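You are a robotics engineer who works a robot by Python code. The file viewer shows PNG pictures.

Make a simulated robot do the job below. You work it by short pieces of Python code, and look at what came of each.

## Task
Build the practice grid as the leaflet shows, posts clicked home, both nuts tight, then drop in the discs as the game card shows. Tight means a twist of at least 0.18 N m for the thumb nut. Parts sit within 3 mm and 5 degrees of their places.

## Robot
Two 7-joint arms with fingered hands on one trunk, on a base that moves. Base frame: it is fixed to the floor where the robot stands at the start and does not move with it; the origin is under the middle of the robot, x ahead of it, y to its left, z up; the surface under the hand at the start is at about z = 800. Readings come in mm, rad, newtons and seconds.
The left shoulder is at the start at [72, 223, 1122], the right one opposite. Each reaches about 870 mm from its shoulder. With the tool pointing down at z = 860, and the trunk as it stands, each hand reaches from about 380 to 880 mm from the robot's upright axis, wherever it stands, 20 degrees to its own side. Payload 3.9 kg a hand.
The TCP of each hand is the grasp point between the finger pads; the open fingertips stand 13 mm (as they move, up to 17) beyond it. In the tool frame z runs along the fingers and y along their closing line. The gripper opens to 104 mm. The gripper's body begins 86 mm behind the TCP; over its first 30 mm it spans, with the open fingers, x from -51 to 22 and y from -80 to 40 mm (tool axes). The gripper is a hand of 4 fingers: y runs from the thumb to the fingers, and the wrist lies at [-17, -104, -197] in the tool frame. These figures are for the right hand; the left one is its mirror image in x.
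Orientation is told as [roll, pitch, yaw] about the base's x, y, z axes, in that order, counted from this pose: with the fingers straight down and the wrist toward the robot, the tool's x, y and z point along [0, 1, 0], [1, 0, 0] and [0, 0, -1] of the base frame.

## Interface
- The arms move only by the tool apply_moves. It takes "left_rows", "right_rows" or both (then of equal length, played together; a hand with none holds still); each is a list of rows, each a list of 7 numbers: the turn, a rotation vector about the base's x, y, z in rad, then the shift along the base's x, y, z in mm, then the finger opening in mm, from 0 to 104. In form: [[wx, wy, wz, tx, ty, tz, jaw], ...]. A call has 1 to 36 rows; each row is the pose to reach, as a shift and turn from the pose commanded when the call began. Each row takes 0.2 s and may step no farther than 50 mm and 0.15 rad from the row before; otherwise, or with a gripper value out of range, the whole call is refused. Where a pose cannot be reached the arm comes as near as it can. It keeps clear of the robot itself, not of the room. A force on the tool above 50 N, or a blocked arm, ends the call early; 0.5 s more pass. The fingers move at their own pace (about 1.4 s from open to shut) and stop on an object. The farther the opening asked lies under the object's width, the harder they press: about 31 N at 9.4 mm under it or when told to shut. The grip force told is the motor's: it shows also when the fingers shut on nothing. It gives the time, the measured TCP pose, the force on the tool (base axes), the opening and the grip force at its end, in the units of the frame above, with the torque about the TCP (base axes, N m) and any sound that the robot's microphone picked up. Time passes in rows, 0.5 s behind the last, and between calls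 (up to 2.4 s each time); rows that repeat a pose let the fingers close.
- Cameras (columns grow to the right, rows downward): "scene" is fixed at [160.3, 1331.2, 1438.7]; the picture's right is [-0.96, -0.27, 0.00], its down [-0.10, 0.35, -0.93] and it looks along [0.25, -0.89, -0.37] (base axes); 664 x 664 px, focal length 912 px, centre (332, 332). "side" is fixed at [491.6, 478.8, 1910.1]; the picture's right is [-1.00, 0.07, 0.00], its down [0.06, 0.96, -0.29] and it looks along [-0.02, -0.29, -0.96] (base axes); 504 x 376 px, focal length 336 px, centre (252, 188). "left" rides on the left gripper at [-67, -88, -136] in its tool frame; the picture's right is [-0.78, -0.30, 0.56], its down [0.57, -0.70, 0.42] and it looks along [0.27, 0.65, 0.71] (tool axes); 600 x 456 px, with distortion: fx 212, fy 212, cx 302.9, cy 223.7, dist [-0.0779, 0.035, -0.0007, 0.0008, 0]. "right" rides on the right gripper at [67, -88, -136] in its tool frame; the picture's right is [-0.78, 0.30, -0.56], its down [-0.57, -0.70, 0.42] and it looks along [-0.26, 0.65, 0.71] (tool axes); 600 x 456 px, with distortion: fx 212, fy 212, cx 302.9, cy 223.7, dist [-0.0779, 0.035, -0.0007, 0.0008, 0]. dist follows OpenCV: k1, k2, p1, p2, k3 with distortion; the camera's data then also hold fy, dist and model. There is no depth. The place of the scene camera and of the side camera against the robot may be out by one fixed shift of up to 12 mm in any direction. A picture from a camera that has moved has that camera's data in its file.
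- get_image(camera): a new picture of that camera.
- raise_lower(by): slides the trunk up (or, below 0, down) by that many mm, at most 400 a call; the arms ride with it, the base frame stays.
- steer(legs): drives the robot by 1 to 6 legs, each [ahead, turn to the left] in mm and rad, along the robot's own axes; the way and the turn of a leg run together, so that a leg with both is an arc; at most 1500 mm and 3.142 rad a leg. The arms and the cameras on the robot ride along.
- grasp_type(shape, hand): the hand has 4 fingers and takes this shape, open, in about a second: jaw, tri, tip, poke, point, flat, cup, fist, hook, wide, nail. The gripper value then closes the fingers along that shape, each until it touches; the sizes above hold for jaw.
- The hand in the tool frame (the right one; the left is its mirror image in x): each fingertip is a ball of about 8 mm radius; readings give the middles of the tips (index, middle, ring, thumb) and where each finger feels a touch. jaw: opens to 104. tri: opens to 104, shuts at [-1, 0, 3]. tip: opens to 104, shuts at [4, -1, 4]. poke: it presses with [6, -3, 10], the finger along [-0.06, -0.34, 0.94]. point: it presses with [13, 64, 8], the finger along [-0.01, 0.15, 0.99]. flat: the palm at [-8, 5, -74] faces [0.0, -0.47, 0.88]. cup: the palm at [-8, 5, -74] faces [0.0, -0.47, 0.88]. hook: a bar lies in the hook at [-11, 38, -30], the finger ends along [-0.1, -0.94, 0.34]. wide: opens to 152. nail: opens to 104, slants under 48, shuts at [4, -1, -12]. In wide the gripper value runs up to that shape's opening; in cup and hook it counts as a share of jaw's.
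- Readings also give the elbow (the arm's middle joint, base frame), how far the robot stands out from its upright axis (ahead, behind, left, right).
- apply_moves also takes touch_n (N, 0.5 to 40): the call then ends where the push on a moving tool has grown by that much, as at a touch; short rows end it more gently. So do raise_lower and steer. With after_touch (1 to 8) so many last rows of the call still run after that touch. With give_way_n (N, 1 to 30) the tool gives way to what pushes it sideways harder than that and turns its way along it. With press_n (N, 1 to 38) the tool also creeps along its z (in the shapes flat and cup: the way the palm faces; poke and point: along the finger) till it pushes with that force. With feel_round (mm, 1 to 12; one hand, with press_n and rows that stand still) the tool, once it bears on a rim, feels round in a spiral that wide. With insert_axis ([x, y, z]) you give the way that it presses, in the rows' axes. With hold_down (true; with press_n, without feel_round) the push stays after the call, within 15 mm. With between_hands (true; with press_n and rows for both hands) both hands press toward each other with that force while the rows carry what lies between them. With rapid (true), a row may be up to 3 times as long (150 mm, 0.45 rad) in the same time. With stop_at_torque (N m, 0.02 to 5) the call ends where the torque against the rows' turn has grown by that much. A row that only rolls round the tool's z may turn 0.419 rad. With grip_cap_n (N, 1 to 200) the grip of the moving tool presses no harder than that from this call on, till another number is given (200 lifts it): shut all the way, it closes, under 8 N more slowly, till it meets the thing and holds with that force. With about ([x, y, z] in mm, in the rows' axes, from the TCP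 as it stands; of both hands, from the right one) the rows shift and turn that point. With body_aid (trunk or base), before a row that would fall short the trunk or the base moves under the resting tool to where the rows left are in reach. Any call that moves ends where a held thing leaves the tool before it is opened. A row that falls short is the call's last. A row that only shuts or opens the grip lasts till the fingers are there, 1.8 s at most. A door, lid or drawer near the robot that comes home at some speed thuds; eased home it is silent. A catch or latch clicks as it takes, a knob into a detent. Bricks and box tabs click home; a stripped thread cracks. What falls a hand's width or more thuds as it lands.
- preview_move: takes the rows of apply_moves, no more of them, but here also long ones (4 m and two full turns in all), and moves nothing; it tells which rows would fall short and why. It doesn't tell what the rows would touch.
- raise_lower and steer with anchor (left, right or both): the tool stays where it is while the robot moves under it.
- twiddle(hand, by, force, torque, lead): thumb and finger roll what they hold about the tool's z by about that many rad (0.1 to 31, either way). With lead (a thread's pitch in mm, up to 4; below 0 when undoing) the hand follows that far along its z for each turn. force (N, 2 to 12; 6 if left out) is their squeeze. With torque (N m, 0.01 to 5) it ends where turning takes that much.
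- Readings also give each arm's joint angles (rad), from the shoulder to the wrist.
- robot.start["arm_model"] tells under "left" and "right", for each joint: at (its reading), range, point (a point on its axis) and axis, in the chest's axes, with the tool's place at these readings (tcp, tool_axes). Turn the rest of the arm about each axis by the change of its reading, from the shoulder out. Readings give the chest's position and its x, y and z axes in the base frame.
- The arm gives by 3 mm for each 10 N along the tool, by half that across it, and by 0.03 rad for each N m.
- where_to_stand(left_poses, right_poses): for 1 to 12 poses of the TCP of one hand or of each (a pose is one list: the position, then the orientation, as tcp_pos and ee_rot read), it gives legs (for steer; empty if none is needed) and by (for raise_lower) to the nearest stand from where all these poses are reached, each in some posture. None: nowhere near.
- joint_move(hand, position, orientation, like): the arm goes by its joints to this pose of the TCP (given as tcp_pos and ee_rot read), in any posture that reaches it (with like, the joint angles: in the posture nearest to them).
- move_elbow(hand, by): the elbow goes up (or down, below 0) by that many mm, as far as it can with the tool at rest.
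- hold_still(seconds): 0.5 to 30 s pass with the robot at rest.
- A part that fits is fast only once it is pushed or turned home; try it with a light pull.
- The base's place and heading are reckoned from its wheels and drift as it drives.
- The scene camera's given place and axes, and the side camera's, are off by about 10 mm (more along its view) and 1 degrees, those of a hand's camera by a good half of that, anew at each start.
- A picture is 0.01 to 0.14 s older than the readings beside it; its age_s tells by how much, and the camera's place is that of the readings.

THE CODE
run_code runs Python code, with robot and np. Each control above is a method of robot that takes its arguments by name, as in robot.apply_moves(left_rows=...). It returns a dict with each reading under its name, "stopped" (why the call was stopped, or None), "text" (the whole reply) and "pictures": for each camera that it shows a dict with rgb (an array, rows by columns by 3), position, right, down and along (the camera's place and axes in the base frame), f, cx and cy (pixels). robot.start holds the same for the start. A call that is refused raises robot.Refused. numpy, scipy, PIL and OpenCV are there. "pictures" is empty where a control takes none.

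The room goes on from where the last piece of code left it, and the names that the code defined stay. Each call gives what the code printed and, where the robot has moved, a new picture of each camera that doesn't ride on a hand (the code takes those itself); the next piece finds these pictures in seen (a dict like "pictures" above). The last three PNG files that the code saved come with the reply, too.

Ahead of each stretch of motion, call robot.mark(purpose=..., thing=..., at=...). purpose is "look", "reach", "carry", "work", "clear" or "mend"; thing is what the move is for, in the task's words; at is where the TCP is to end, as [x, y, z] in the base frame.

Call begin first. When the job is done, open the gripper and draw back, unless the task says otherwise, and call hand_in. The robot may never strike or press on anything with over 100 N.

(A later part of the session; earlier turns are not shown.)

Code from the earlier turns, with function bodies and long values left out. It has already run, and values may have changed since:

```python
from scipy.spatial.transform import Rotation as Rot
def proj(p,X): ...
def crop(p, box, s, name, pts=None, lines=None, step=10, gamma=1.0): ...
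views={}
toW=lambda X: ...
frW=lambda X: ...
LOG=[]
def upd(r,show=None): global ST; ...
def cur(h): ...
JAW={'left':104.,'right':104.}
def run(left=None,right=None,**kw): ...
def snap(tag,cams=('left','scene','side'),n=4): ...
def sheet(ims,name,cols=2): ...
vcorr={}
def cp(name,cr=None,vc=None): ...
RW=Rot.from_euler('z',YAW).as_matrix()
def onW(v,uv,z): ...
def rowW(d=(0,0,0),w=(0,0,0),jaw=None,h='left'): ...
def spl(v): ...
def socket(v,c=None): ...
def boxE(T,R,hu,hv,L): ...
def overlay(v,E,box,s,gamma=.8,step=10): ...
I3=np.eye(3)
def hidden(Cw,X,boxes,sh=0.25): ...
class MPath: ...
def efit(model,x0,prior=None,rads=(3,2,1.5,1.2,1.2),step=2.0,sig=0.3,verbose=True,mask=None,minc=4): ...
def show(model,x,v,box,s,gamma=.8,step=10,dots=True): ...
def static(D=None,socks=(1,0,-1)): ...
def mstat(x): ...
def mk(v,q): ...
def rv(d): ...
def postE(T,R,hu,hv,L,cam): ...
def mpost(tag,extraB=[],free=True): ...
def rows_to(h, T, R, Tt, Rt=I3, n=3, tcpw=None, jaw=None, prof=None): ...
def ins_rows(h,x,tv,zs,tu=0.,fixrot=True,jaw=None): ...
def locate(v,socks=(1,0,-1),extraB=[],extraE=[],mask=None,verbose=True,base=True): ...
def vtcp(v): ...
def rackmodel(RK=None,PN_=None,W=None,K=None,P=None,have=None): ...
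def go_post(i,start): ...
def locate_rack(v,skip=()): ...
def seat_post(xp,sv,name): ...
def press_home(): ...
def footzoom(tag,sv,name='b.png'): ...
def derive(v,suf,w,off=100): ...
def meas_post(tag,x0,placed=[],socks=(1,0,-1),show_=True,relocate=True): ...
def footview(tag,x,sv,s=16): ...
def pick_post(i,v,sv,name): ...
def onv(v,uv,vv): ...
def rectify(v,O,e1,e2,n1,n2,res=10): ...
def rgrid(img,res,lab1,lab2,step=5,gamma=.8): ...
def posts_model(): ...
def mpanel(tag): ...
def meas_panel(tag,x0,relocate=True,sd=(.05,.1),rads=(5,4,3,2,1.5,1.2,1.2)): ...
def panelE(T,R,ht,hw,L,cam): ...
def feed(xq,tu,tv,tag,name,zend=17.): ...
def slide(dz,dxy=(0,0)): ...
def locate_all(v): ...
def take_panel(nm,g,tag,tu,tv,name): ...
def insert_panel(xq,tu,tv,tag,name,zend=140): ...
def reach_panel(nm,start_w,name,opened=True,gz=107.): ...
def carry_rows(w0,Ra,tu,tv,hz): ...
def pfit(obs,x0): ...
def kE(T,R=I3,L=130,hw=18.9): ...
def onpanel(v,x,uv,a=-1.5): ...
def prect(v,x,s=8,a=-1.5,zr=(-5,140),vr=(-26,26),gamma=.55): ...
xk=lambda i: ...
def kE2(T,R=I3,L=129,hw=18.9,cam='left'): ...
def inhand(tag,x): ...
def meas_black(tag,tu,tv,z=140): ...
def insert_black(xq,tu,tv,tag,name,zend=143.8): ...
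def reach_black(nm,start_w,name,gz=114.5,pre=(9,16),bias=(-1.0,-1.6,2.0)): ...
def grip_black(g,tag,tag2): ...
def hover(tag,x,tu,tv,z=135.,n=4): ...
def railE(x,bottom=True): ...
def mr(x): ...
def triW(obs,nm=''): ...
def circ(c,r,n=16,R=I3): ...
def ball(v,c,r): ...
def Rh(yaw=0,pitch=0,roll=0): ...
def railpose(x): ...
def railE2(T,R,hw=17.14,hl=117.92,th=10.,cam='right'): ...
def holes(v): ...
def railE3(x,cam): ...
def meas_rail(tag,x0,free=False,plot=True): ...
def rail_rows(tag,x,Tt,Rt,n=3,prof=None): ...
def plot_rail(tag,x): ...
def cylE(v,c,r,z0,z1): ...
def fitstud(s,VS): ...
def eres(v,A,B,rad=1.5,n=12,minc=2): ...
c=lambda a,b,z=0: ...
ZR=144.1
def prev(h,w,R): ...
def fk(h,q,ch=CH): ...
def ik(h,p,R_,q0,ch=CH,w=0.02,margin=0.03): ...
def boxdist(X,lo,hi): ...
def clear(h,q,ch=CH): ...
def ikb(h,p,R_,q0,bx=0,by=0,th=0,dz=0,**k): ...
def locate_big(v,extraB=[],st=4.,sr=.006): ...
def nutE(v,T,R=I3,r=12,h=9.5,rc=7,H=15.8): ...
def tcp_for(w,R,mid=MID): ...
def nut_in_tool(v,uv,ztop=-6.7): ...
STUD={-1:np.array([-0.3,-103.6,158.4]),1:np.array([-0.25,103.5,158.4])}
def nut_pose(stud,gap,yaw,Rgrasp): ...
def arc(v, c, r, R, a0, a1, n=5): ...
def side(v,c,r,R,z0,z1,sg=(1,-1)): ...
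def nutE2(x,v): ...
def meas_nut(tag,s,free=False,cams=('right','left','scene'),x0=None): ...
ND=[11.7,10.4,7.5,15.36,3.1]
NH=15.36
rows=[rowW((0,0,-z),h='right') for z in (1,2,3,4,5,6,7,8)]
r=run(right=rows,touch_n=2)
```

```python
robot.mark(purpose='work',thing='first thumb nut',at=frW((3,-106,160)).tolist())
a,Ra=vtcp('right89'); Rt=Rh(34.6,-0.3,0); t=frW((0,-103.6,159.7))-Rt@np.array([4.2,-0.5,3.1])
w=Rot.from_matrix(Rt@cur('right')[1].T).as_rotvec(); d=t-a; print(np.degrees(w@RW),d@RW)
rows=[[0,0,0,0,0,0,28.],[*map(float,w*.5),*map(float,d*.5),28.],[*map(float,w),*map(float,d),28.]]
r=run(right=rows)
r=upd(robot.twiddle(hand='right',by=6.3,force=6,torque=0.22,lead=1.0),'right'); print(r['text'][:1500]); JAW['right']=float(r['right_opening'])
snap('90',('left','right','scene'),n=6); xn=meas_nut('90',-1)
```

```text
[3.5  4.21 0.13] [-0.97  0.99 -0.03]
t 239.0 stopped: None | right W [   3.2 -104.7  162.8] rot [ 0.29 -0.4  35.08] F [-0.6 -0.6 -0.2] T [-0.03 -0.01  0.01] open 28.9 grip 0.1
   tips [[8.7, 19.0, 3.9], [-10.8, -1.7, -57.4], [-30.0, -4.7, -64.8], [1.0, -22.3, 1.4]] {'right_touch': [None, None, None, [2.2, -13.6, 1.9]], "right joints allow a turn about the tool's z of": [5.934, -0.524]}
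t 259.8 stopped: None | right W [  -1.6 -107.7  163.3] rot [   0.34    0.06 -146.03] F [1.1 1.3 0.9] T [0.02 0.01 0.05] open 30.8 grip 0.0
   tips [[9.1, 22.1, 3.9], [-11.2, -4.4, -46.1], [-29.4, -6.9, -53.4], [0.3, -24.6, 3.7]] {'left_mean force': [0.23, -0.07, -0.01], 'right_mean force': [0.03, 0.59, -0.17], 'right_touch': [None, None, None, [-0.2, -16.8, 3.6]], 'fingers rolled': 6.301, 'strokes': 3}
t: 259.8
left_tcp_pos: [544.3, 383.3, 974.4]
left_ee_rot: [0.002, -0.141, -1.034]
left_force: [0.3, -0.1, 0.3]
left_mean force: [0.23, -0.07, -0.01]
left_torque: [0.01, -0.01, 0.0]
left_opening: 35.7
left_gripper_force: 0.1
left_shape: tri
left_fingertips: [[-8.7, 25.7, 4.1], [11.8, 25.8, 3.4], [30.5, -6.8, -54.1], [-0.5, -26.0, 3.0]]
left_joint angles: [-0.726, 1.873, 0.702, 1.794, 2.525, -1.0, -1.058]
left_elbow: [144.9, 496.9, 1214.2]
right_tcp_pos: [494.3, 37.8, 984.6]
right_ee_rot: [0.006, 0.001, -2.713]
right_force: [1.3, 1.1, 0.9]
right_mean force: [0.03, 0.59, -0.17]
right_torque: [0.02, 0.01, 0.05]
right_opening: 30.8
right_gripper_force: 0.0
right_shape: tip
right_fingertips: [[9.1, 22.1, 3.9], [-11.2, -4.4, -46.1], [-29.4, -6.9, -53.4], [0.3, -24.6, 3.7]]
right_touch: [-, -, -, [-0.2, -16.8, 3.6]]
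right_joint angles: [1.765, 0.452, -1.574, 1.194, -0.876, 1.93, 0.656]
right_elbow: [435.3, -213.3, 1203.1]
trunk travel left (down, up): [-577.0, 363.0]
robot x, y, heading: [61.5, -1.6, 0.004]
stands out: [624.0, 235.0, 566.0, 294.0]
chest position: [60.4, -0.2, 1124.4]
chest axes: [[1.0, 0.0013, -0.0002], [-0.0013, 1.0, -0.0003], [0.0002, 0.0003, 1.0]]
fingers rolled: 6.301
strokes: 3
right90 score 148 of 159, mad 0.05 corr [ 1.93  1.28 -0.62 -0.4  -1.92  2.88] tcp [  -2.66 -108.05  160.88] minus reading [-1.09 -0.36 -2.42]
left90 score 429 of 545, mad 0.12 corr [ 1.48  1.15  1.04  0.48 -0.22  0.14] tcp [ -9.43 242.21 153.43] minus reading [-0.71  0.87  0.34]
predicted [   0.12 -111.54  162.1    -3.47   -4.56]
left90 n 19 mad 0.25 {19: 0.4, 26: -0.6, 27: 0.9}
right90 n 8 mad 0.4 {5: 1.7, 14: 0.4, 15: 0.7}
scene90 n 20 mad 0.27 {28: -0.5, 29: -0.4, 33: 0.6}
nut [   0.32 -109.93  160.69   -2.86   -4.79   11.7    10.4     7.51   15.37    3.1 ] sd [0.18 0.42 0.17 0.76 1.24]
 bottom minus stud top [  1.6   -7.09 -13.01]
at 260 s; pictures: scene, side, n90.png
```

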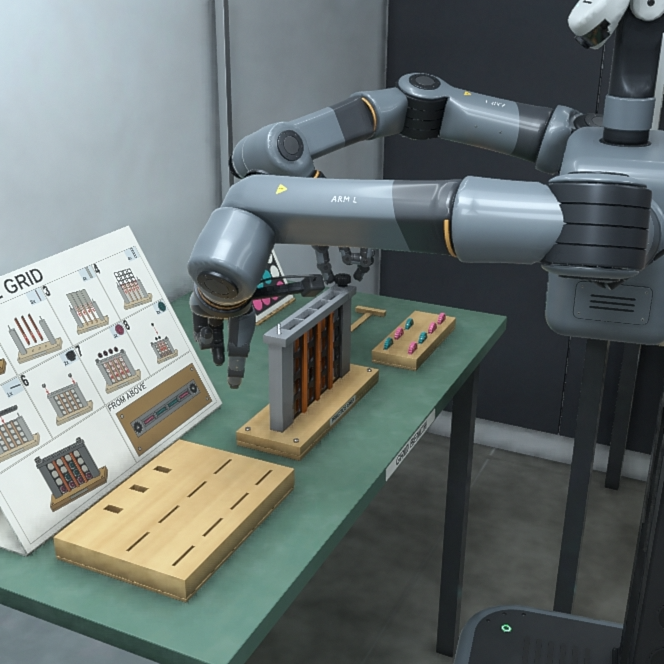

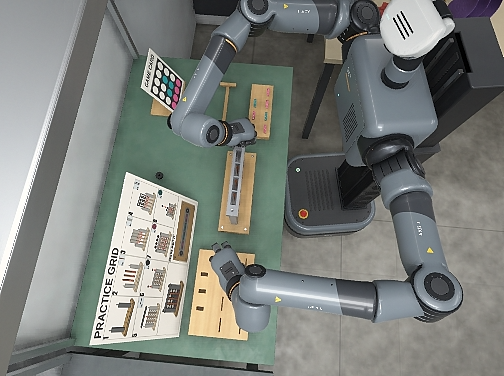

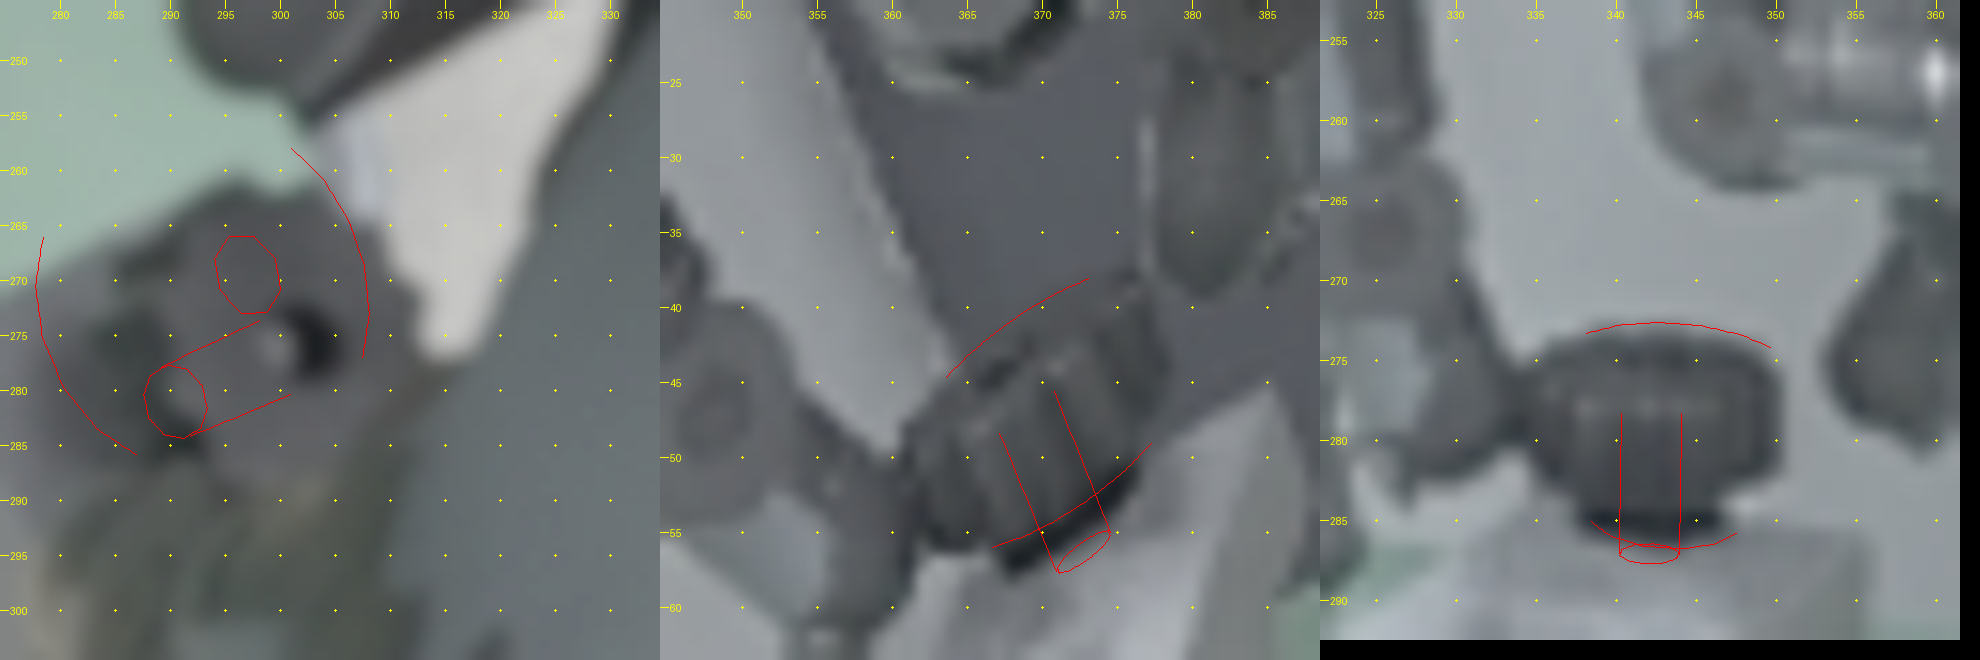

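```python
def nut_height(tag,s,z0,cams=('left','scene'),plot=True):
    st=STUD[s]; vs=[c+tag for c in cams]
    def ed(x,v):
        T=x[:3]; r,h,rc,H,rh=ND; cam=views[v]['cam']
        if cam=='right': return nutE2(np.r_[x,0,0,ND],v)
        return arc(v,T,r,I3,140,220)
    m=lambda x:({v:cp(v) for v in vs},[(v,A,B) for v in vs for A,B in ed(x,v)],[])
    x0=np.r_[st[:2],z0]; x=efit(m,x0,prior=lambda x:(x-x0)/[.1,.1,3],rads=(1.6,1.2,1.2),step=1.0,minc=2.5); print(tag,'nut top',x,'gap to rail',x[2]-NH-ZR)
    if plot:
        ims=[]
        for v in vs:
            q=proj(cp(v),frW(st+[0,0,0]))[0].round(); w={'right':30,'left':22 if s<0 else 30,'scene':20}[views[v]['cam']]
            ims.append(overlay(v,nutE2(np.r_[x,0,0,ND],v)+circ(np.r_[st[:2],ZR],7.5,12),(q[0]-w,q[1]-w,q[0]+w,q[1]+w),660//(2*w),gamma=.55,step=5))
        sheet(ims,'h'+tag+'.png',cols=3)
    return x
nut_height('88',-1,166,plot=False); nut_height('89',-1,163.6,plot=False); x90=nut_height('90',-1,162)
crop(cp('right90'),(0,0,600,456),2,'m90.png',gamma=.8,step=0)
vcorr['right90']=np.zeros(6); a,Ra=vtcp('right90'); T=frW(onW('right90',(302,275.7),x90[2])); print('nut in tool',Ra.T@(T-a),toW(T),toW(a))
print(LOG[-1].keys()); print(LOG[-1]['text'][-600:])
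```

```text
left88 n 5 mad 0.21 {}
scene88 n 10 mad 0.04 {}
88 nut top [   0.   -103.6   166.16] gap to rail 6.700338900137666
left89 n 5 mad 0.06 {2: -0.5}
scene89 n 10 mad 0.02 {}
89 nut top [  -0.01 -103.6   164.05] gap to rail 4.590340539535788
left90 n 9 mad 0.14 {}
scene90 n 10 mad 0.1 {}
90 nut top [  -0.   -103.6   163.28] gap to rail 3.8217543013236366
nut in tool [-2.37 -4.29 -0.71] [   1.47 -101.6   163.28] [  -0.76 -105.96  162.57]
dict_keys(['stopped', 'text', 't', 'left_tcp_pos', 'left_ee_rot', 'left_force', 'left_mean force', 'left_torque', 'left_opening', 'left_gripper_force', 'left_shape', 'left_fingertips', 'left_joint angles', 'left_elbow', 'right_tcp_pos', 'right_ee_rot', 'right_force', 'right_mean force', 'right_torque', 'right_opening', 'right_gripper_force', 'right_shape', 'right_fingertips', 'right_touch', 'right_joint angles', 'right_elbow', 'trunk travel left (down, up)', 'robot x, y, heading', 'stands out', 'chest position', 'chest axes', 'fingers rolled', 'strokes'])
.05]
right_opening: 30.8
right_gripper_force: 0.0
right_shape: tip
right_fingertips: [[9.1, 22.1, 3.9], [-11.2, -4.4, -46.1], [-29.4, -6.9, -53.4], [0.3, -24.6, 3.7]]
right_touch: [-, -, -, [-0.2, -16.8, 3.6]]
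right_joint angles: [1.765, 0.452, -1.574, 1.194, -0.876, 1.93, 0.656]
right_elbow: [435.3, -213.3, 1203.1]
trunk travel left (down, up): [-577.0, 363.0]
robot x, y, heading: [61.5, -1.6, 0.004]
stands out: [624.0, 235.0, 566.0, 294.0]
chest position: [60.4, -0.2, 1124.4]
chest axes: [[1.0, 0.0013, -0.0002], [-0.0013, 1.0, -0.0003], [0.0002, 0.0003, 1.0]]
fingers rolled: 6.301
strokes: 3
at 260 s; pictures: h90.png, m90.png
```

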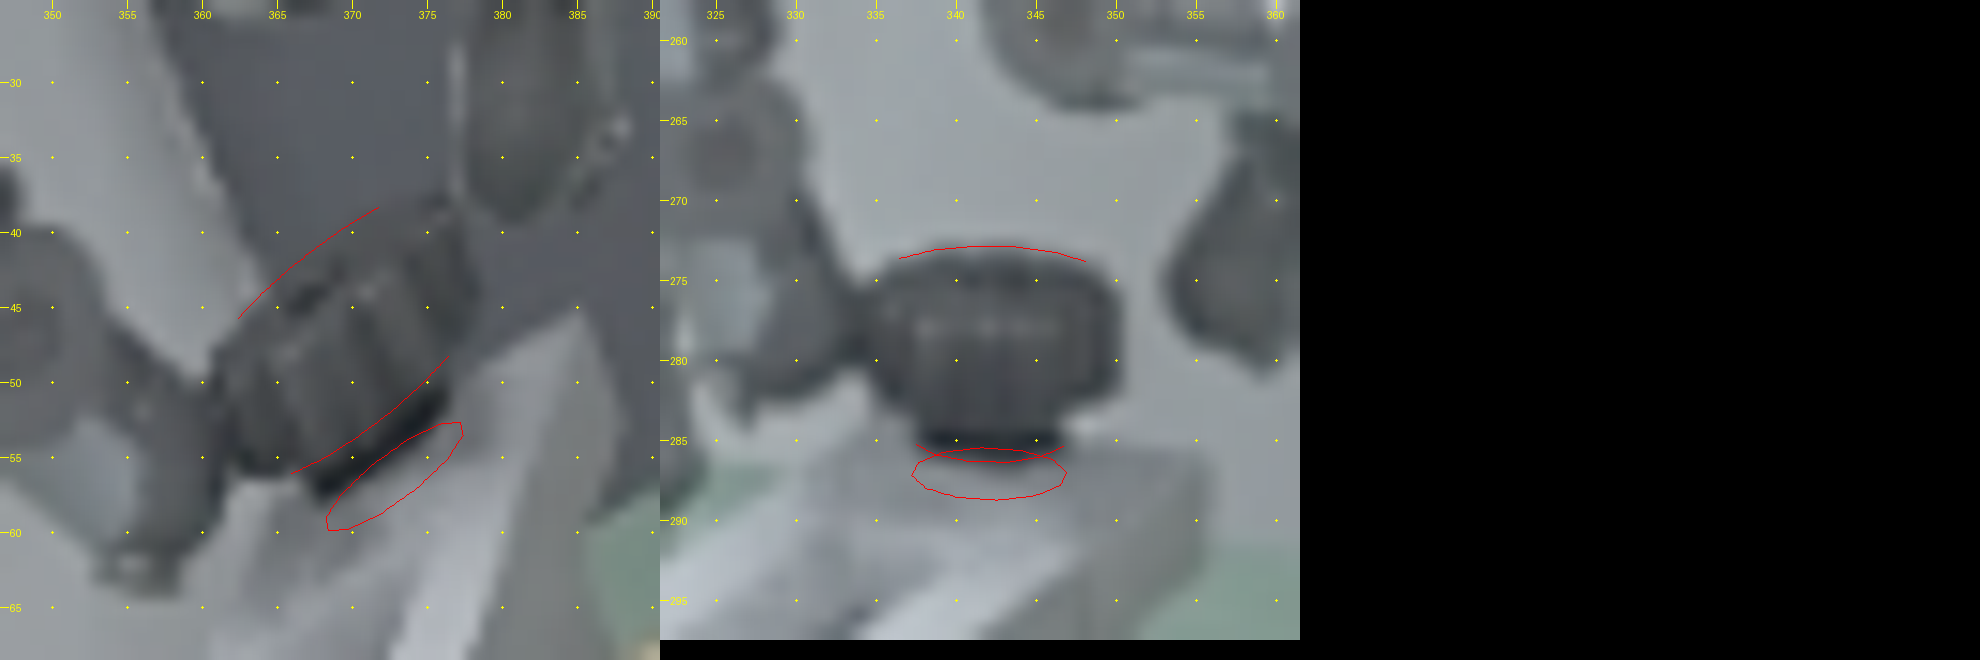

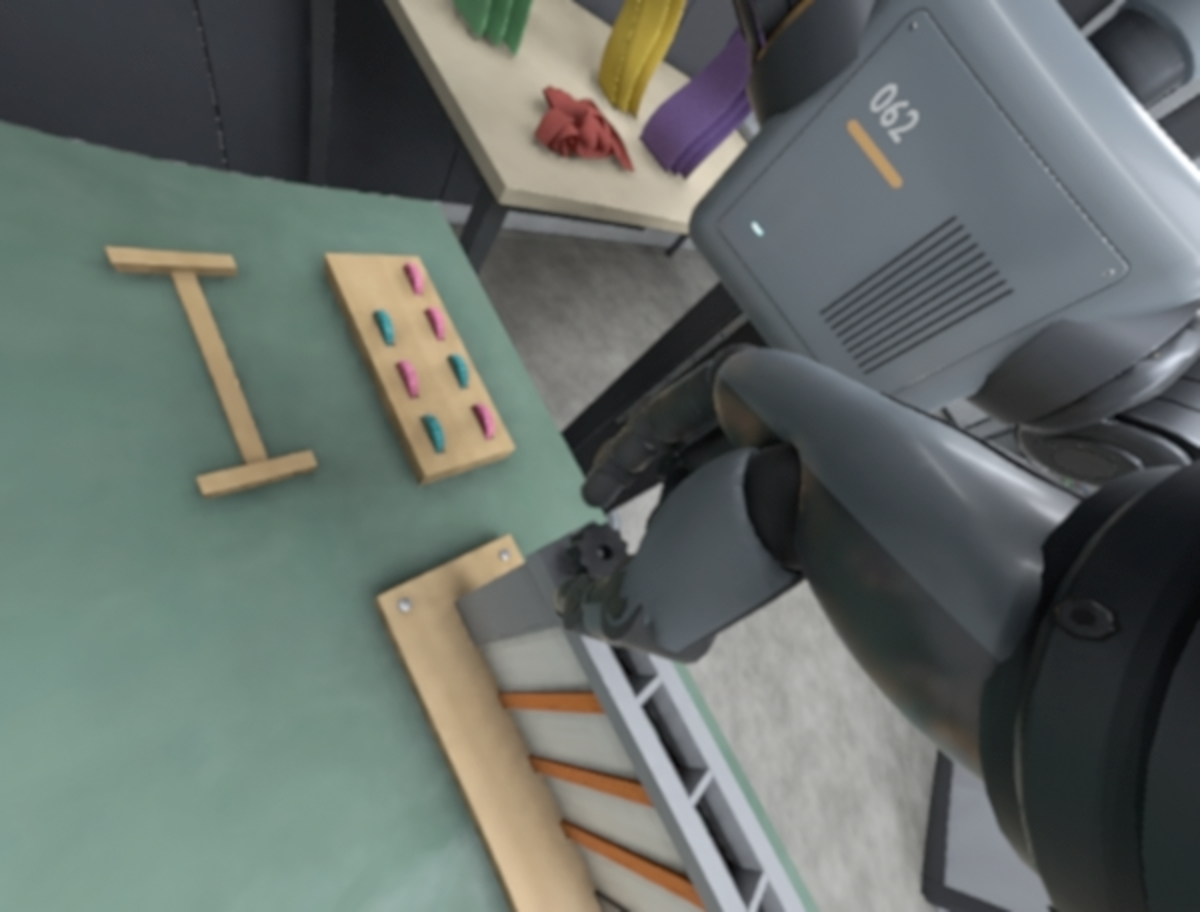

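```python
PIN=np.array([4.2,-0.5,3.1])
def ramp(total,vmax,acc):
    n=1
    while True:
        k=np.arange(1,n+1); v=np.minimum(vmax,acc*np.minimum(k,n+1-k))
        if v.sum()>=abs(total): return np.cumsum(v)/v.sum()*total
        n+=1
def yaw_now(h='right'): return np.degrees(np.arctan2(*((cur(h)[1][:,1]@RW)[[1,0]])))
def back_rows(AX,ztip,dyaw,jaw=33.,vmax=0.33):
    p,R_=cur('right'); ab=R_@PIN; d=frW(np.r_[AX,ztip])-(p+ab); zt=-R_[:,2]
    pre=[[0,0,0,*map(float,d*.5),jaw],[0,0,0,*map(float,d),jaw]]
    return pre+[[*map(float,zt*a),*map(float,d),jaw] for a in ramp(np.radians(dyaw),vmax,0.09)],[float(x) for x in ab],d@RW
AX=np.array([1.0,-102.2])
rows,ab,d=back_rows(AX,159.8,201); print(len(rows),d,yaw_now())
try:
    pv=robot.preview_move(right_rows=rows); print(pv['text'][:200])
    r=run(right=rows+[rows[-1]],about=ab); print(r['right_joint angles'])
    snap('91',('right','scene'),n=4); p,R_=cur('right'); print('pinch',toW(p+R_@PIN))
    sheet([crop(cp('right91'),(250,220,340,320),7,None,gamma=.55),crop(cp('scene91'),(315,245,370,305),12,None,gamma=.55,step=5)],'n91.png')
except robot.Refused as e: print('refused',e)
```

```text
16 [-0.21  8.7  -0.43] -146.0348525981003
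every row is in reach
right fingertips at the last pose, as now bent (base frame): [[505.0, 69.0, 979.0], [501.0, 37.0, 1030.0], [512.0, 21.0, 1038.0], [479.0, 30.0, 981.0]]
t 263.4 stopped: None | right W [   6.  -102.6  160.3] rot [-0.52  0.23 54.9 ] F [-0.1 -0.3  0.5] T [ 0.03 -0.01 -0.01] open 33.7 grip 0.0
   tips [[8.7, 23.9, 4.0], [-11.2, -4.4, -46.1], [-29.4, -6.9, -53.4], [0.3, -24.6, 3.7]] {"right joints allow a turn about the tool's z of": [6.283, -0.175]}
[1.981, 1.063, -1.717, 2.037, -1.553, 0.73, -2.475]
pinch [   2.29 -100.6   157.16]
at 263 s; pictures: scene, side, n91.png
```

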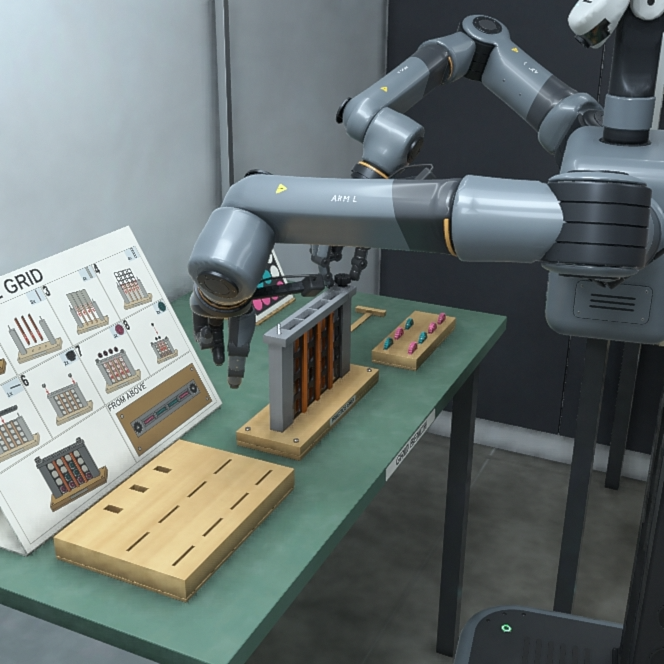

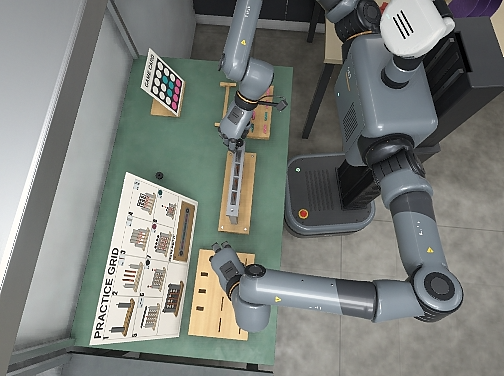

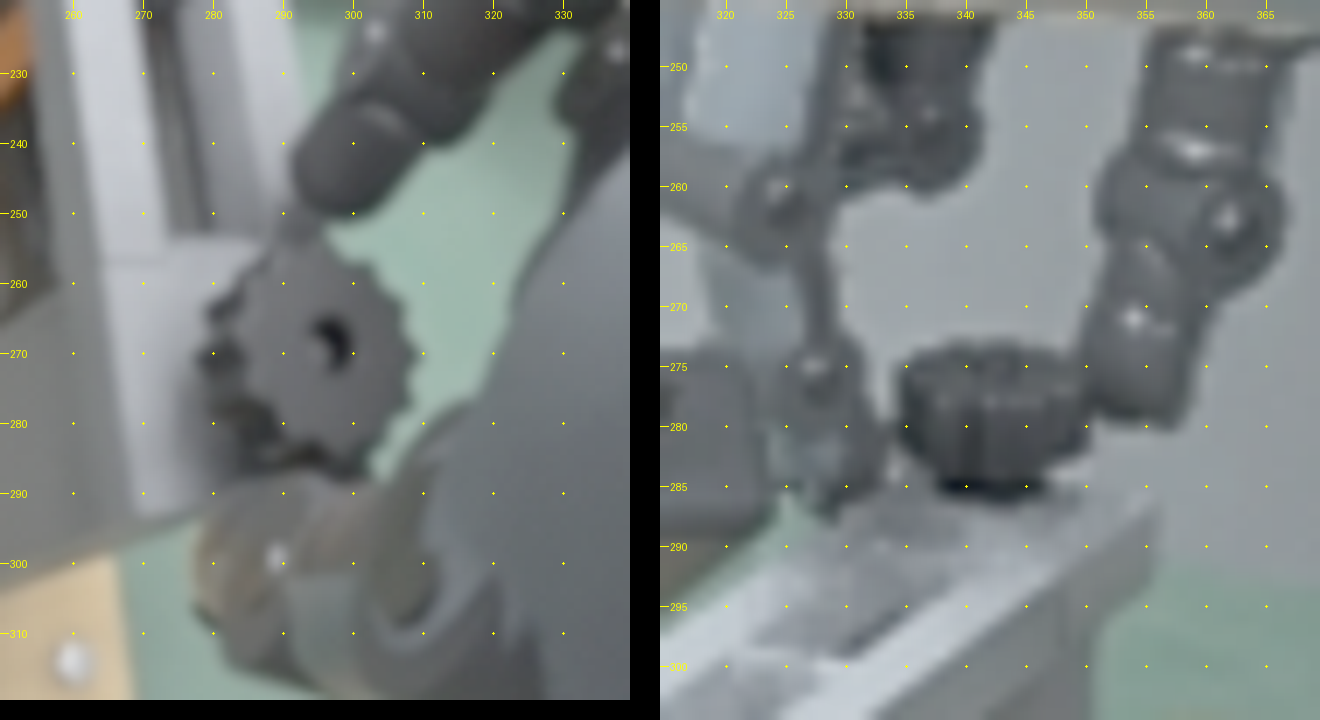

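```python
def centre_err(tag,s,ztip):
    locate_big('right'+tag,[(np.r_[STUD[s][:2],150],I3,30,30,60)],st=2,sr=.004); a,Ra=vtcp('right'+tag)
    d=np.r_[STUD[s][:2],ztip]-toW(a+Ra@PIN); print('centre error',d); return d
def stroke_rows(d,dyaw,pitch=0.9,vmax=0.24,jaw0=29.):
    p,R_=cur('right'); ab=R_@PIN; zt=R_[:,2]; D=RW@np.array(d,float)
    rows=[[0,0,0,*map(float,D),jaw0],[0,0,0,*map(float,D),0.]]
    rows+=[[*map(float,zt*a),*map(float,D+zt*pitch*a/(2*np.pi)),0.] for a in ramp(np.radians(dyaw),vmax,0.07)]
    return rows,[float(x) for x in ab]
d=centre_err('91',-1,159.8)
rows,ab=stroke_rows(d*0.8,285); print(len(rows))
print(robot.preview_move(right_rows=rows)['text'][:200])
```

```text
right91 score 283 of 454, mad 0.20 corr [ 0.1   2.38 -1.    1.01  0.74 -0.26] tcp [   4.8  -104.35  161.9 ] minus reading [-1.2  -1.78  1.6 ]
centre error [-1.08 -1.22  1.02]
26
every row is in reach
right fingertips at the last pose, as now bent (base frame): [[480.0, 56.0, 979.0], [512.0, 42.0, 1030.0], [530.0, 49.0, 1038.0], [513.0, 18.0, 981.0]]
at 263 s; pictures: scene, side
```

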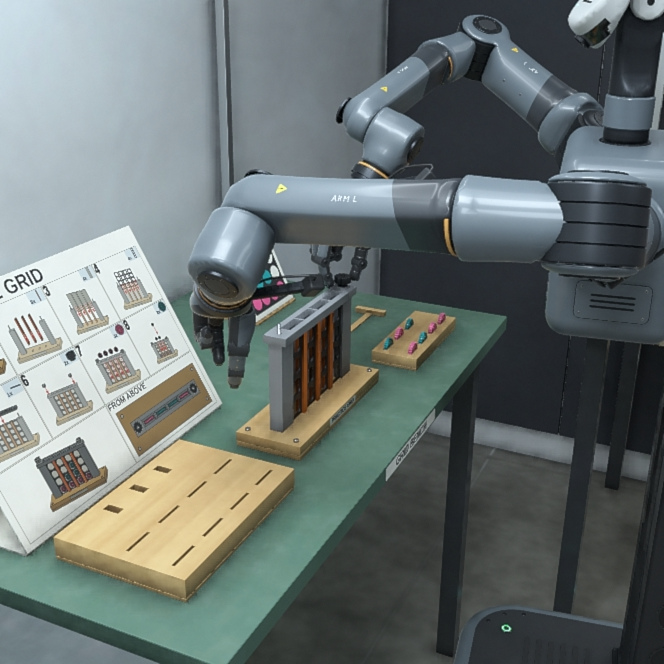

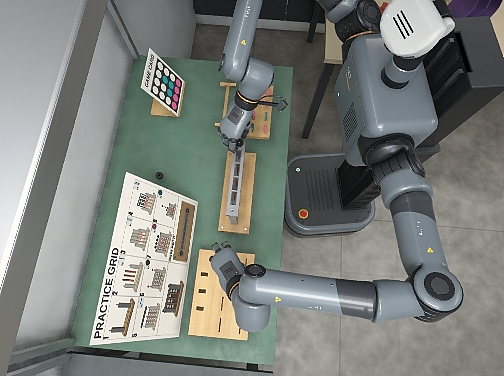

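```python
try:
    r=run(right=rows,about=ab,grip_cap_n=8,stop_at_torque=0.13); print(r['right_joint angles'])
    p,R_=cur('right'); print('pinch',toW(p+R_@PIN))
    snap('92',('left','right','scene'),n=4); vcorr['left92']=vcorr['left90']; x92=nut_height('92',-1,162.5,plot=False)
    sheet([crop(cp('right92'),(250,220,340,320),7,None,gamma=.55),crop(cp('scene92'),(315,245,370,305),12,None,gamma=.55,step=5)],'n92.png')
except robot.Refused as e: print('refused',e)
```

```text
t 269.9 stopped: None | right W [   4.1 -100.1  162.1] rot [  0.29   0.52 129.67] F [0.9 0.  0.4] T [0.02 0.   0.02] open 21.3 grip 3.5
   tips [[7.8, 16.8, 4.4], [-10.7, -3.2, -53.8], [-29.9, -6.0, -61.5], [-0.3, -19.2, 2.8]] {'right_touch': [[6.8, 12.3, 4.1], None, None, [1.8, -12.5, 1.7]], "right joints allow a turn about the tool's z of": [1.222, -5.236]}
[2.046, 0.859, -2.059, 1.696, -0.262, 0.949, 1.559]
pinch [   1.15 -103.16  159.03]
left92 n 10 mad 0.23 {3: 0.4, 4: 0.8}
scene92 n 7 mad 0.07 {5: -0.6}
92 nut top [   0.01 -103.59  162.3 ] gap to rail 2.8393249025013176
at 270 s; pictures: scene, side, n92.png
```

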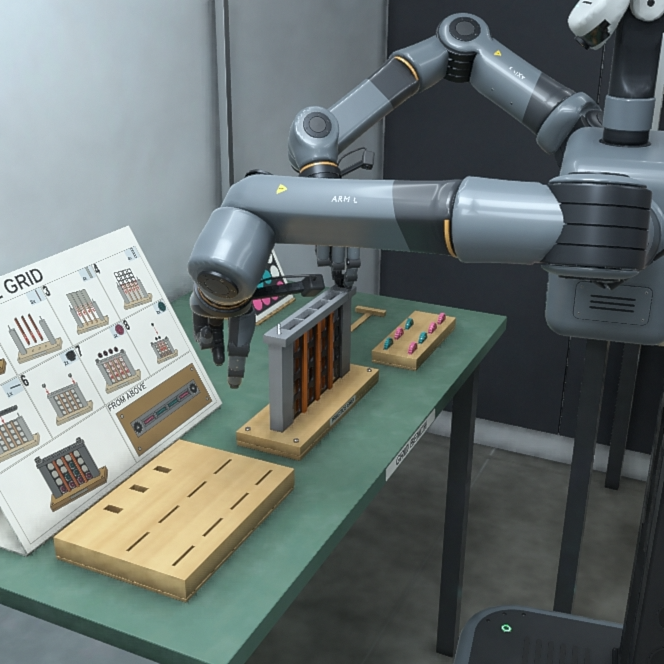

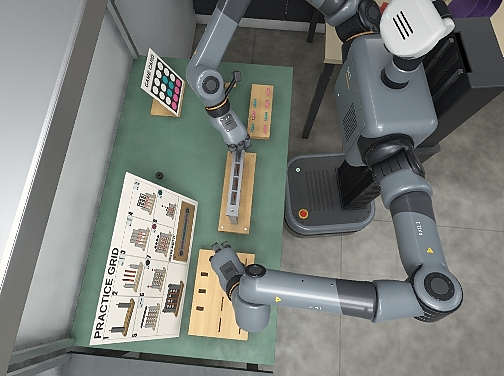

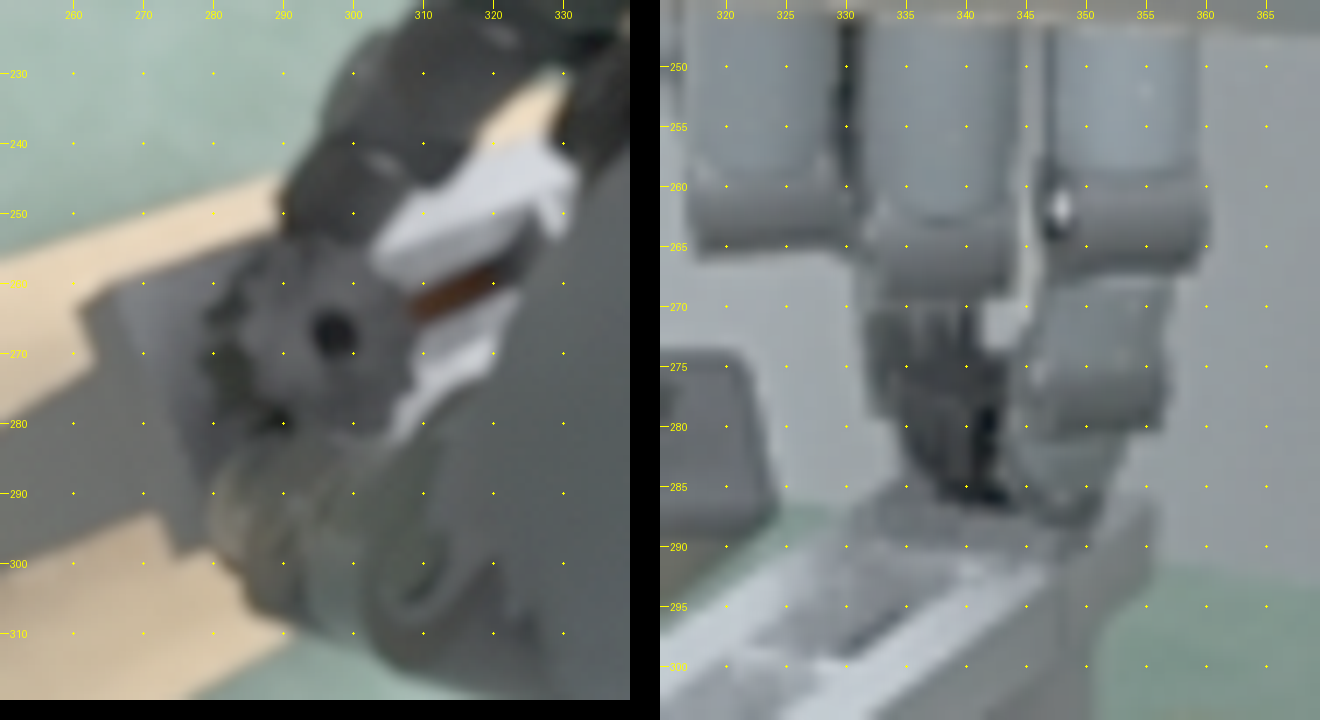

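```python
def wind_back(dyaw,jaw=32.,vmax=0.36):
    p,R_=cur('right'); ab=R_@PIN; zt=-R_[:,2]
    rows=[[0,0,0,0,0,0,jaw]]+[[*map(float,zt*a),0,0,0,jaw] for a in ramp(np.radians(dyaw),vmax,0.09)]
    return run(right=rows+[rows[-1]],about=[float(x) for x in ab])
TAG=93
def cycle(s,ztop,dyaw=285,back=None):
    global TAG
    r=wind_back(back or dyaw)
    if r['stopped']: return r,ztop
    t=str(TAG); TAG+=1; snap(t,('right','scene','left'),n=4); vcorr['left'+t]=vcorr['left90']
    x=nut_height(t,s,ztop,plot=False); d=centre_err(t,s,max(x[2]-3.8,156.8))
    d=np.where(np.abs(d)>0.7,0.7*d,0)
    rows,ab=stroke_rows(d,dyaw,pitch=1.0)
    r=run(right=rows,about=ab,grip_cap_n=8,stop_at_torque=0.13)
    return r,x[2]-dyaw/360
zt=162.4
for k in range(2):
    r,zt=cycle(-1,zt)
    if r['stopped']: break
print(r['right_joint angles'])
```

```text
t 274.8 stopped: None | right W [   4.3 -104.2  162.5] rot [-0.92  0.34 54.96] F [-0.  -0.5 -0.6] T [ 0.01 -0.03 -0.03] open 31.5 grip 0.0
   tips [[9.0, 23.3, 4.1], [-11.1, -3.1, -45.6], [-29.9, -6.1, -53.2], [0.2, -25.1, 2.8]] {"right joints allow a turn about the tool's z of": [6.283, -0.175]}
left93 n 9 mad 0.26 {3: 0.6}
scene93 n 10 mad 0.1 {}
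93 nut top [  -0.01 -103.6   162.53] gap to rail 3.072051088470488
right93 score 276 of 455, mad 0.22 corr [-1.16  1.08 -2.81  1.9   0.6   0.01] tcp [   4.24 -104.56  162.33] minus reading [-0.09 -0.39 -0.17]
centre error [-0.54 -1.   -0.44]
t 281.0 stopped: None | right W [   3.4 -100.6  161.9] rot [  0.63   0.69 129.56] F [1.2 3.4 2.4] T [0.02 0.05 0.05] open 20.6 grip 7.6
   tips [[7.6, 15.9, 3.6], [-11.0, -3.3, -57.2], [-30.6, -3.6, -64.0], [-0.8, -19.2, 3.3]] {'right_touch': [[6.7, 10.8, 4.2], None, None, [0.8, -13.3, 3.4]], "right joints allow a turn about the tool's z of": [1.222, -5.236]}
t 285.8 stopped: None | right W [   4.6 -105.3  161.1] rot [-0.69  1.2  55.07] F [ 0.4 -0.4 -0.3] T [0.03 0.01 0.02] open 31.5 grip 0.0
   tips [[9.2, 22.5, 3.7], [-11.7, -3.5, -45.3], [-29.5, -7.4, -54.3], [-0.2, -24.3, 3.1]] {"right joints allow a turn about the tool's z of": [6.283, -0.175]}
left94 n 7 mad 0.31 {0: 0.8, 2: -0.5}
scene94 n 10 mad 0.13 {}
94 nut top [  -0.  -103.6  161.6] gap to rail 2.142424255929967
right94 score 277 of 441, mad 0.21 corr [-1.43  3.54 -1.18  1.08  0.24 -0.41] tcp [   4.55 -106.37  161.36] minus reading [-0.09 -1.03  0.26]
centre error [-0.8   0.85 -0.43]
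t 291.9 stopped: None | right W [  3.  -98.8 160.9] rot [  1.2    0.57 129.27] F [1.5 1.7 1.1] T [0.01 0.05 0.06] open 20.7 grip 8.3
   tips [[8.9, 16.1, 4.7], [-11.1, -3.3, -57.6], [-30.7, -4.0, -64.6], [-1.1, -18.8, 3.2]] {'right_touch': [[6.3, 11.5, 4.4], None, None, [1.0, -12.5, 3.3]], "right joints allow a turn about the tool's z of": [1.222, -5.236]}
[2.073, 0.843, -2.094, 1.695, -0.222, 0.949, 1.545]
at 292 s; pictures: scene, side
```

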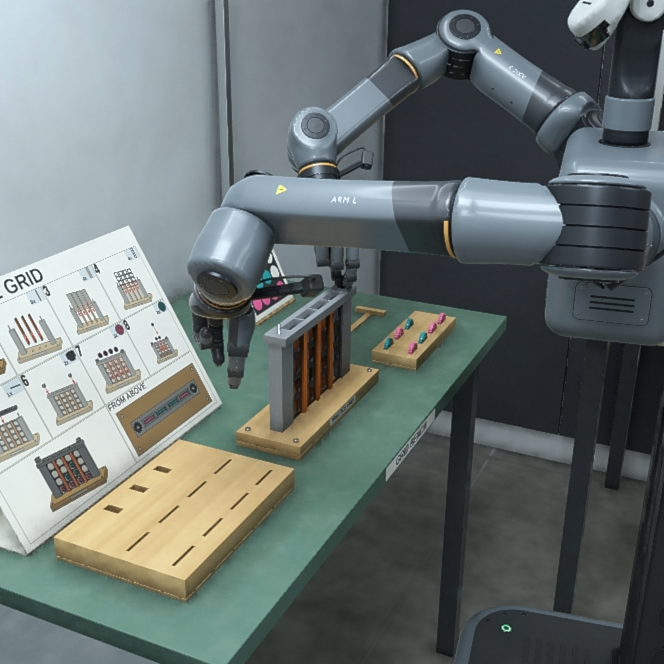

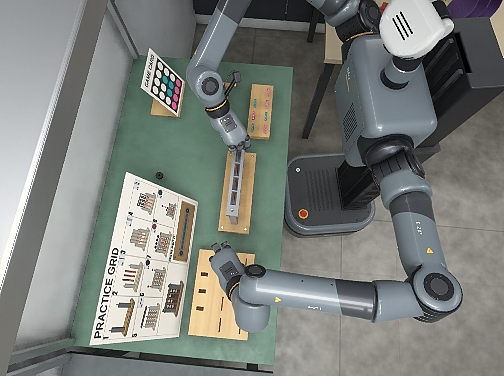

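```python
def wind_back(dyaw,jaw=32.,vmax=0.36):
    p,R_=cur('right'); ab=R_@PIN; w0=Rot.from_rotvec(0.8*np.cross(R_[:,2],[0,0,-1.]))
    rows=[[*map(float,w0.as_rotvec()),0,0,0,jaw]]+[[*map(float,(Rot.from_rotvec([0,0,a])*w0).as_rotvec()),0,0,0,jaw] for a in ramp(np.radians(dyaw),vmax,0.09)]
    return run(right=rows+[rows[-1]],about=[float(x) for x in ab])
def stroke_rows(d,dyaw,pitch=1.0,vmax=0.22,jaw0=29.):
    p,R_=cur('right'); ab=R_@PIN; zt=np.array([0,0,-1.]); D=RW@np.array(d,float)
    rows=[[0,0,0,*map(float,D),jaw0],[0,0,0,*map(float,D),0.]]
    rows+=[[*map(float,zt*a),*map(float,D+zt*pitch*a/(2*np.pi)),0.] for a in ramp(np.radians(dyaw),vmax,0.07)]
    return rows,[float(x) for x in ab]
try:
    r,zt=cycle(-1,zt); print(r['right_joint angles'],zt)
except robot.Refused as e: print('refused',e)
```

```text
t 295.9 stopped: None | right W [   4.8 -104.4  160.9] rot [-0.23  0.63 54.61] F [-0.2 -0.7  0.9] T [-0.01  0.03  0.  ] open 32.2 grip 0.1
   tips [[8.7, 22.2, 4.1], [-11.1, -2.9, -46.2], [-30.2, -7.1, -54.2], [0.7, -25.0, 3.2]] {"right joints allow a turn about the tool's z of": [6.283, -0.175]}
left95 n 7 mad 0.23 {0: 0.4, 2: -0.7}
scene95 n 10 mad 0.05 {}
95 nut top [  -0.01 -103.6   160.82] gap to rail 1.3631093660847284
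right95 score 285 of 450, mad 0.20 corr [ 0.25  2.05 -0.48  0.86  0.52 -0.1 ] tcp [   4.69 -105.43  161.44] minus reading [-0.09 -1.03  0.54]
centre error [-0.95 -0.16 -1.32]
t 302.1 stopped: None | right W [   2.7 -100.8  159.3] rot [  0.17   0.34 129.16] F [2.3 1.  0.7] T [-0.04  0.01  0.01] open 22.7 grip 7.8
   tips [[8.0, 15.8, 3.1], [-11.4, -1.6, -56.5], [-30.2, -4.8, -64.5], [-0.7, -20.5, 1.6]] {'right_touch': [[6.0, 11.0, 3.3], None, None, [-0.6, -12.8, 2.0]], "right joints allow a turn about the tool's z of": [1.222, -5.236]}
[2.059, 0.857, -2.084, 1.712, -0.239, 0.929, 1.541] 160.03144269941805
at 302 s; pictures: scene, side
```

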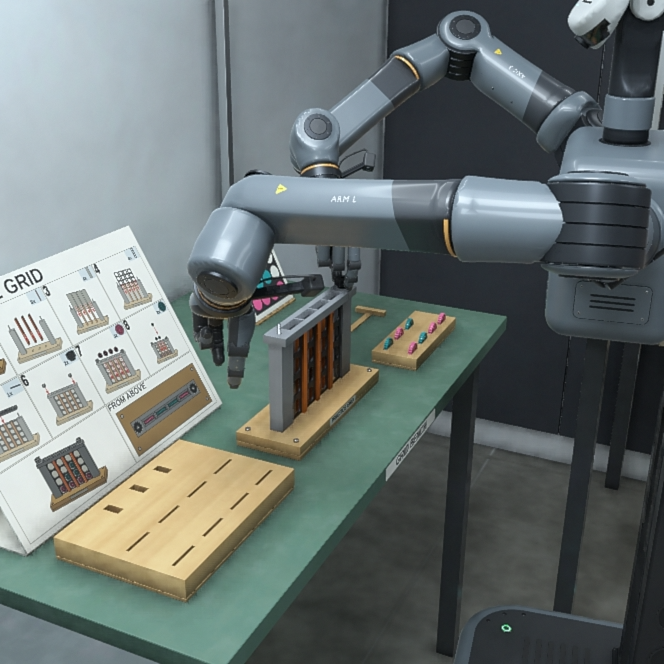

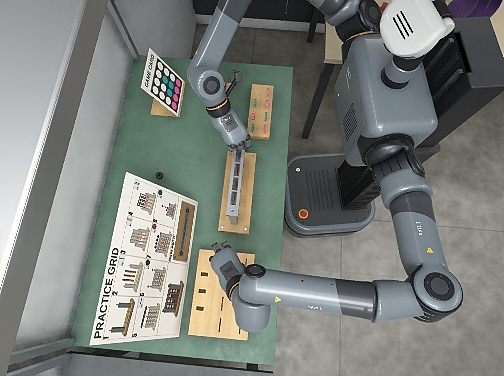

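```python
def cycle(s,ztop,dyaw=285,back=None,vmax=0.22,tq=0.13):
    global TAG
    r=wind_back(back or dyaw)
    if r['stopped']: return r,ztop
    t=str(TAG); TAG+=1; snap(t,('right','scene','left'),n=4); vcorr['left'+t]=vcorr[LREF]
    x=nut_height(t,s,ztop,plot=False); d=centre_err(t,s,max(x[2]-3.8,156.6))
    d=np.where(np.abs(d)>0.7,0.7*d,0)
    rows,ab=stroke_rows(d,dyaw,pitch=1.0,vmax=vmax)
    r=run(right=rows,about=ab,grip_cap_n=8,stop_at_torque=tq)
    return r,x[2]-dyaw/360
LREF='left90'
r,zt=cycle(-1,zt,vmax=0.165,tq=0.11); print(r['right_joint angles'],zt,r.get('heard'))
```

```text
t 306.2 stopped: None | right W [   2.4 -104.7  158. ] rot [-0.06 -0.17 54.44] F [ 0.8 -0.1  0.1] T [0.02 0.   0.02] open 33.2 grip 0.1
   tips [[9.2, 23.4, 4.9], [-10.8, -4.0, -45.9], [-30.0, -7.1, -54.3], [-0.5, -25.0, 2.9]] {"right joints allow a turn about the tool's z of": [6.283, -0.175]}
left96 n 9 mad 0.38 {1: -0.6, 3: 0.6}
scene96 n 10 mad 0.17 {}
96 nut top [   0.01 -103.6   160.18] gap to rail 0.7178796691373179
right96 score 267 of 458, mad 0.23 corr [ 1.24  2.44 -2.24  1.29 -0.46  0.78] tcp [   2.58 -105.09  158.98] minus reading [ 0.18 -0.39  0.98]
centre error [ 1.14 -0.55  0.72]
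t 312.6 stopped: stopped in row 23 (right hand): the torque grew by the amount asked; the commanded pose is now the measured one | right W [ -6.9 -99.6 160. ] rot [  -0.06    0.06 -128.22] F [-1.7  1.7  0.2] T [ 0.01 -0.02  0.13] open 22.0 grip 8.7
   tips [[8.1, 16.8, 3.1], [-11.2, -2.2, -56.9], [-29.4, -3.1, -64.5], [-3.1, -18.3, 1.9]] {'right_touch': [[6.6, 10.8, 3.6], None, None, [2.6, -13.1, 1.4]], "right joints allow a turn about the tool's z of": [2.967, -3.491], 'stopped in row 23 (right hand)': 'the torque grew by the amount asked; the commanded pose is now the measured one'}
[2.058, 0.368, -1.937, 1.225, -0.679, 1.829, 0.246] 159.38621300247067 None
at 313 s; pictures: scene, side
```

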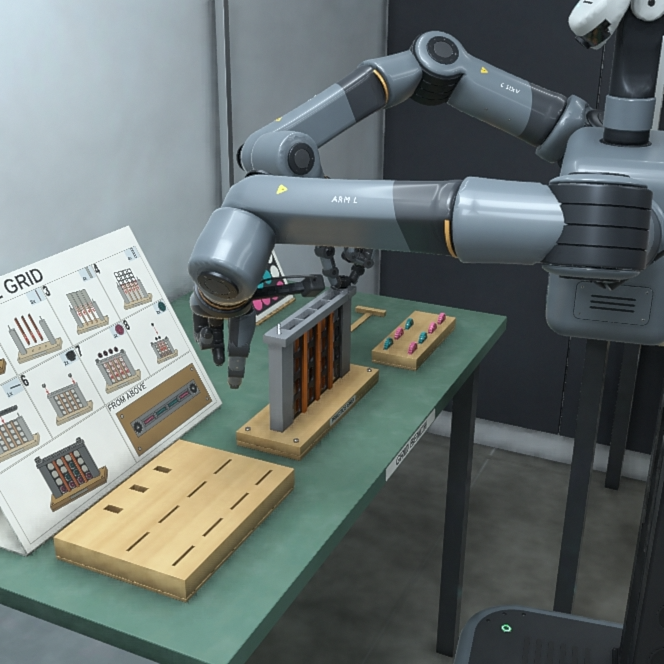

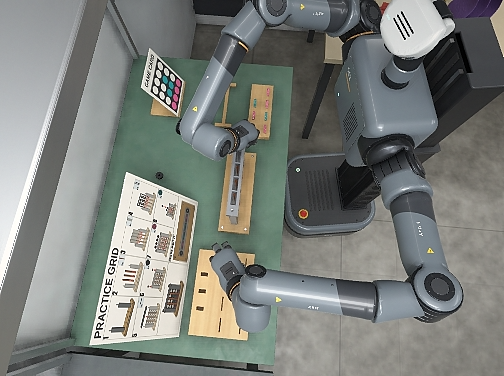

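```python
def axis_torque(r,s):
    p,R_=cur('right'); F=np.array(r.get('right_mean force',r['right_force'])); T=np.array(r['right_torque'])
    tt=[np.array(t) for t in r['right_touch'] if t]; c=R_@np.mean(tt,0)/1000
    return (T-np.cross(c,F))[2]
def tighten(growth,amax=0.7,cap=20,step=0.035):
    p,R_=cur('right'); ab=[float(x) for x in R_@PIN]
    rows=[[0,0,0,0,0,0,0.]]*2+[[0,0,-float(a),0,0,0,0.] for a in np.arange(step,amax,step)]
    r=run(right=rows,about=ab,grip_cap_n=cap,stop_at_torque=growth); print('torque about the stud %.3f'%axis_torque(r,-1),'heard',r.get('heard')); return r
r=tighten(0.11)
snap('97',('right','scene','left'),n=4)
sheet([crop(cp('right97'),(250,220,340,320),7,None,gamma=.55),crop(cp('scene97'),(315,245,370,305),12,None,gamma=.55,step=5)],'n97.png')
```

```text
t 318.1 stopped: None | right W [ -7.8 -92.1 158.7] rot [  -0.06    0.   -166.37] F [-6.9 12.3 -0.9] T [-0.01 -0.   -0.04] open 16.0 grip 19.9
   tips [[8.4, 10.9, 2.3], [-11.2, -2.2, -56.9], [-29.4, -3.1, -64.5], [-5.7, -9.7, -0.4]] {'right_touch': [[9.0, 5.3, 1.2], None, None, [0.3, -9.4, -1.0]], "right joints allow a turn about the tool's z of": [2.269, -4.189]}
torque about the stud -0.050 heard None
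at 318 s; pictures: scene, side, n97.png
```

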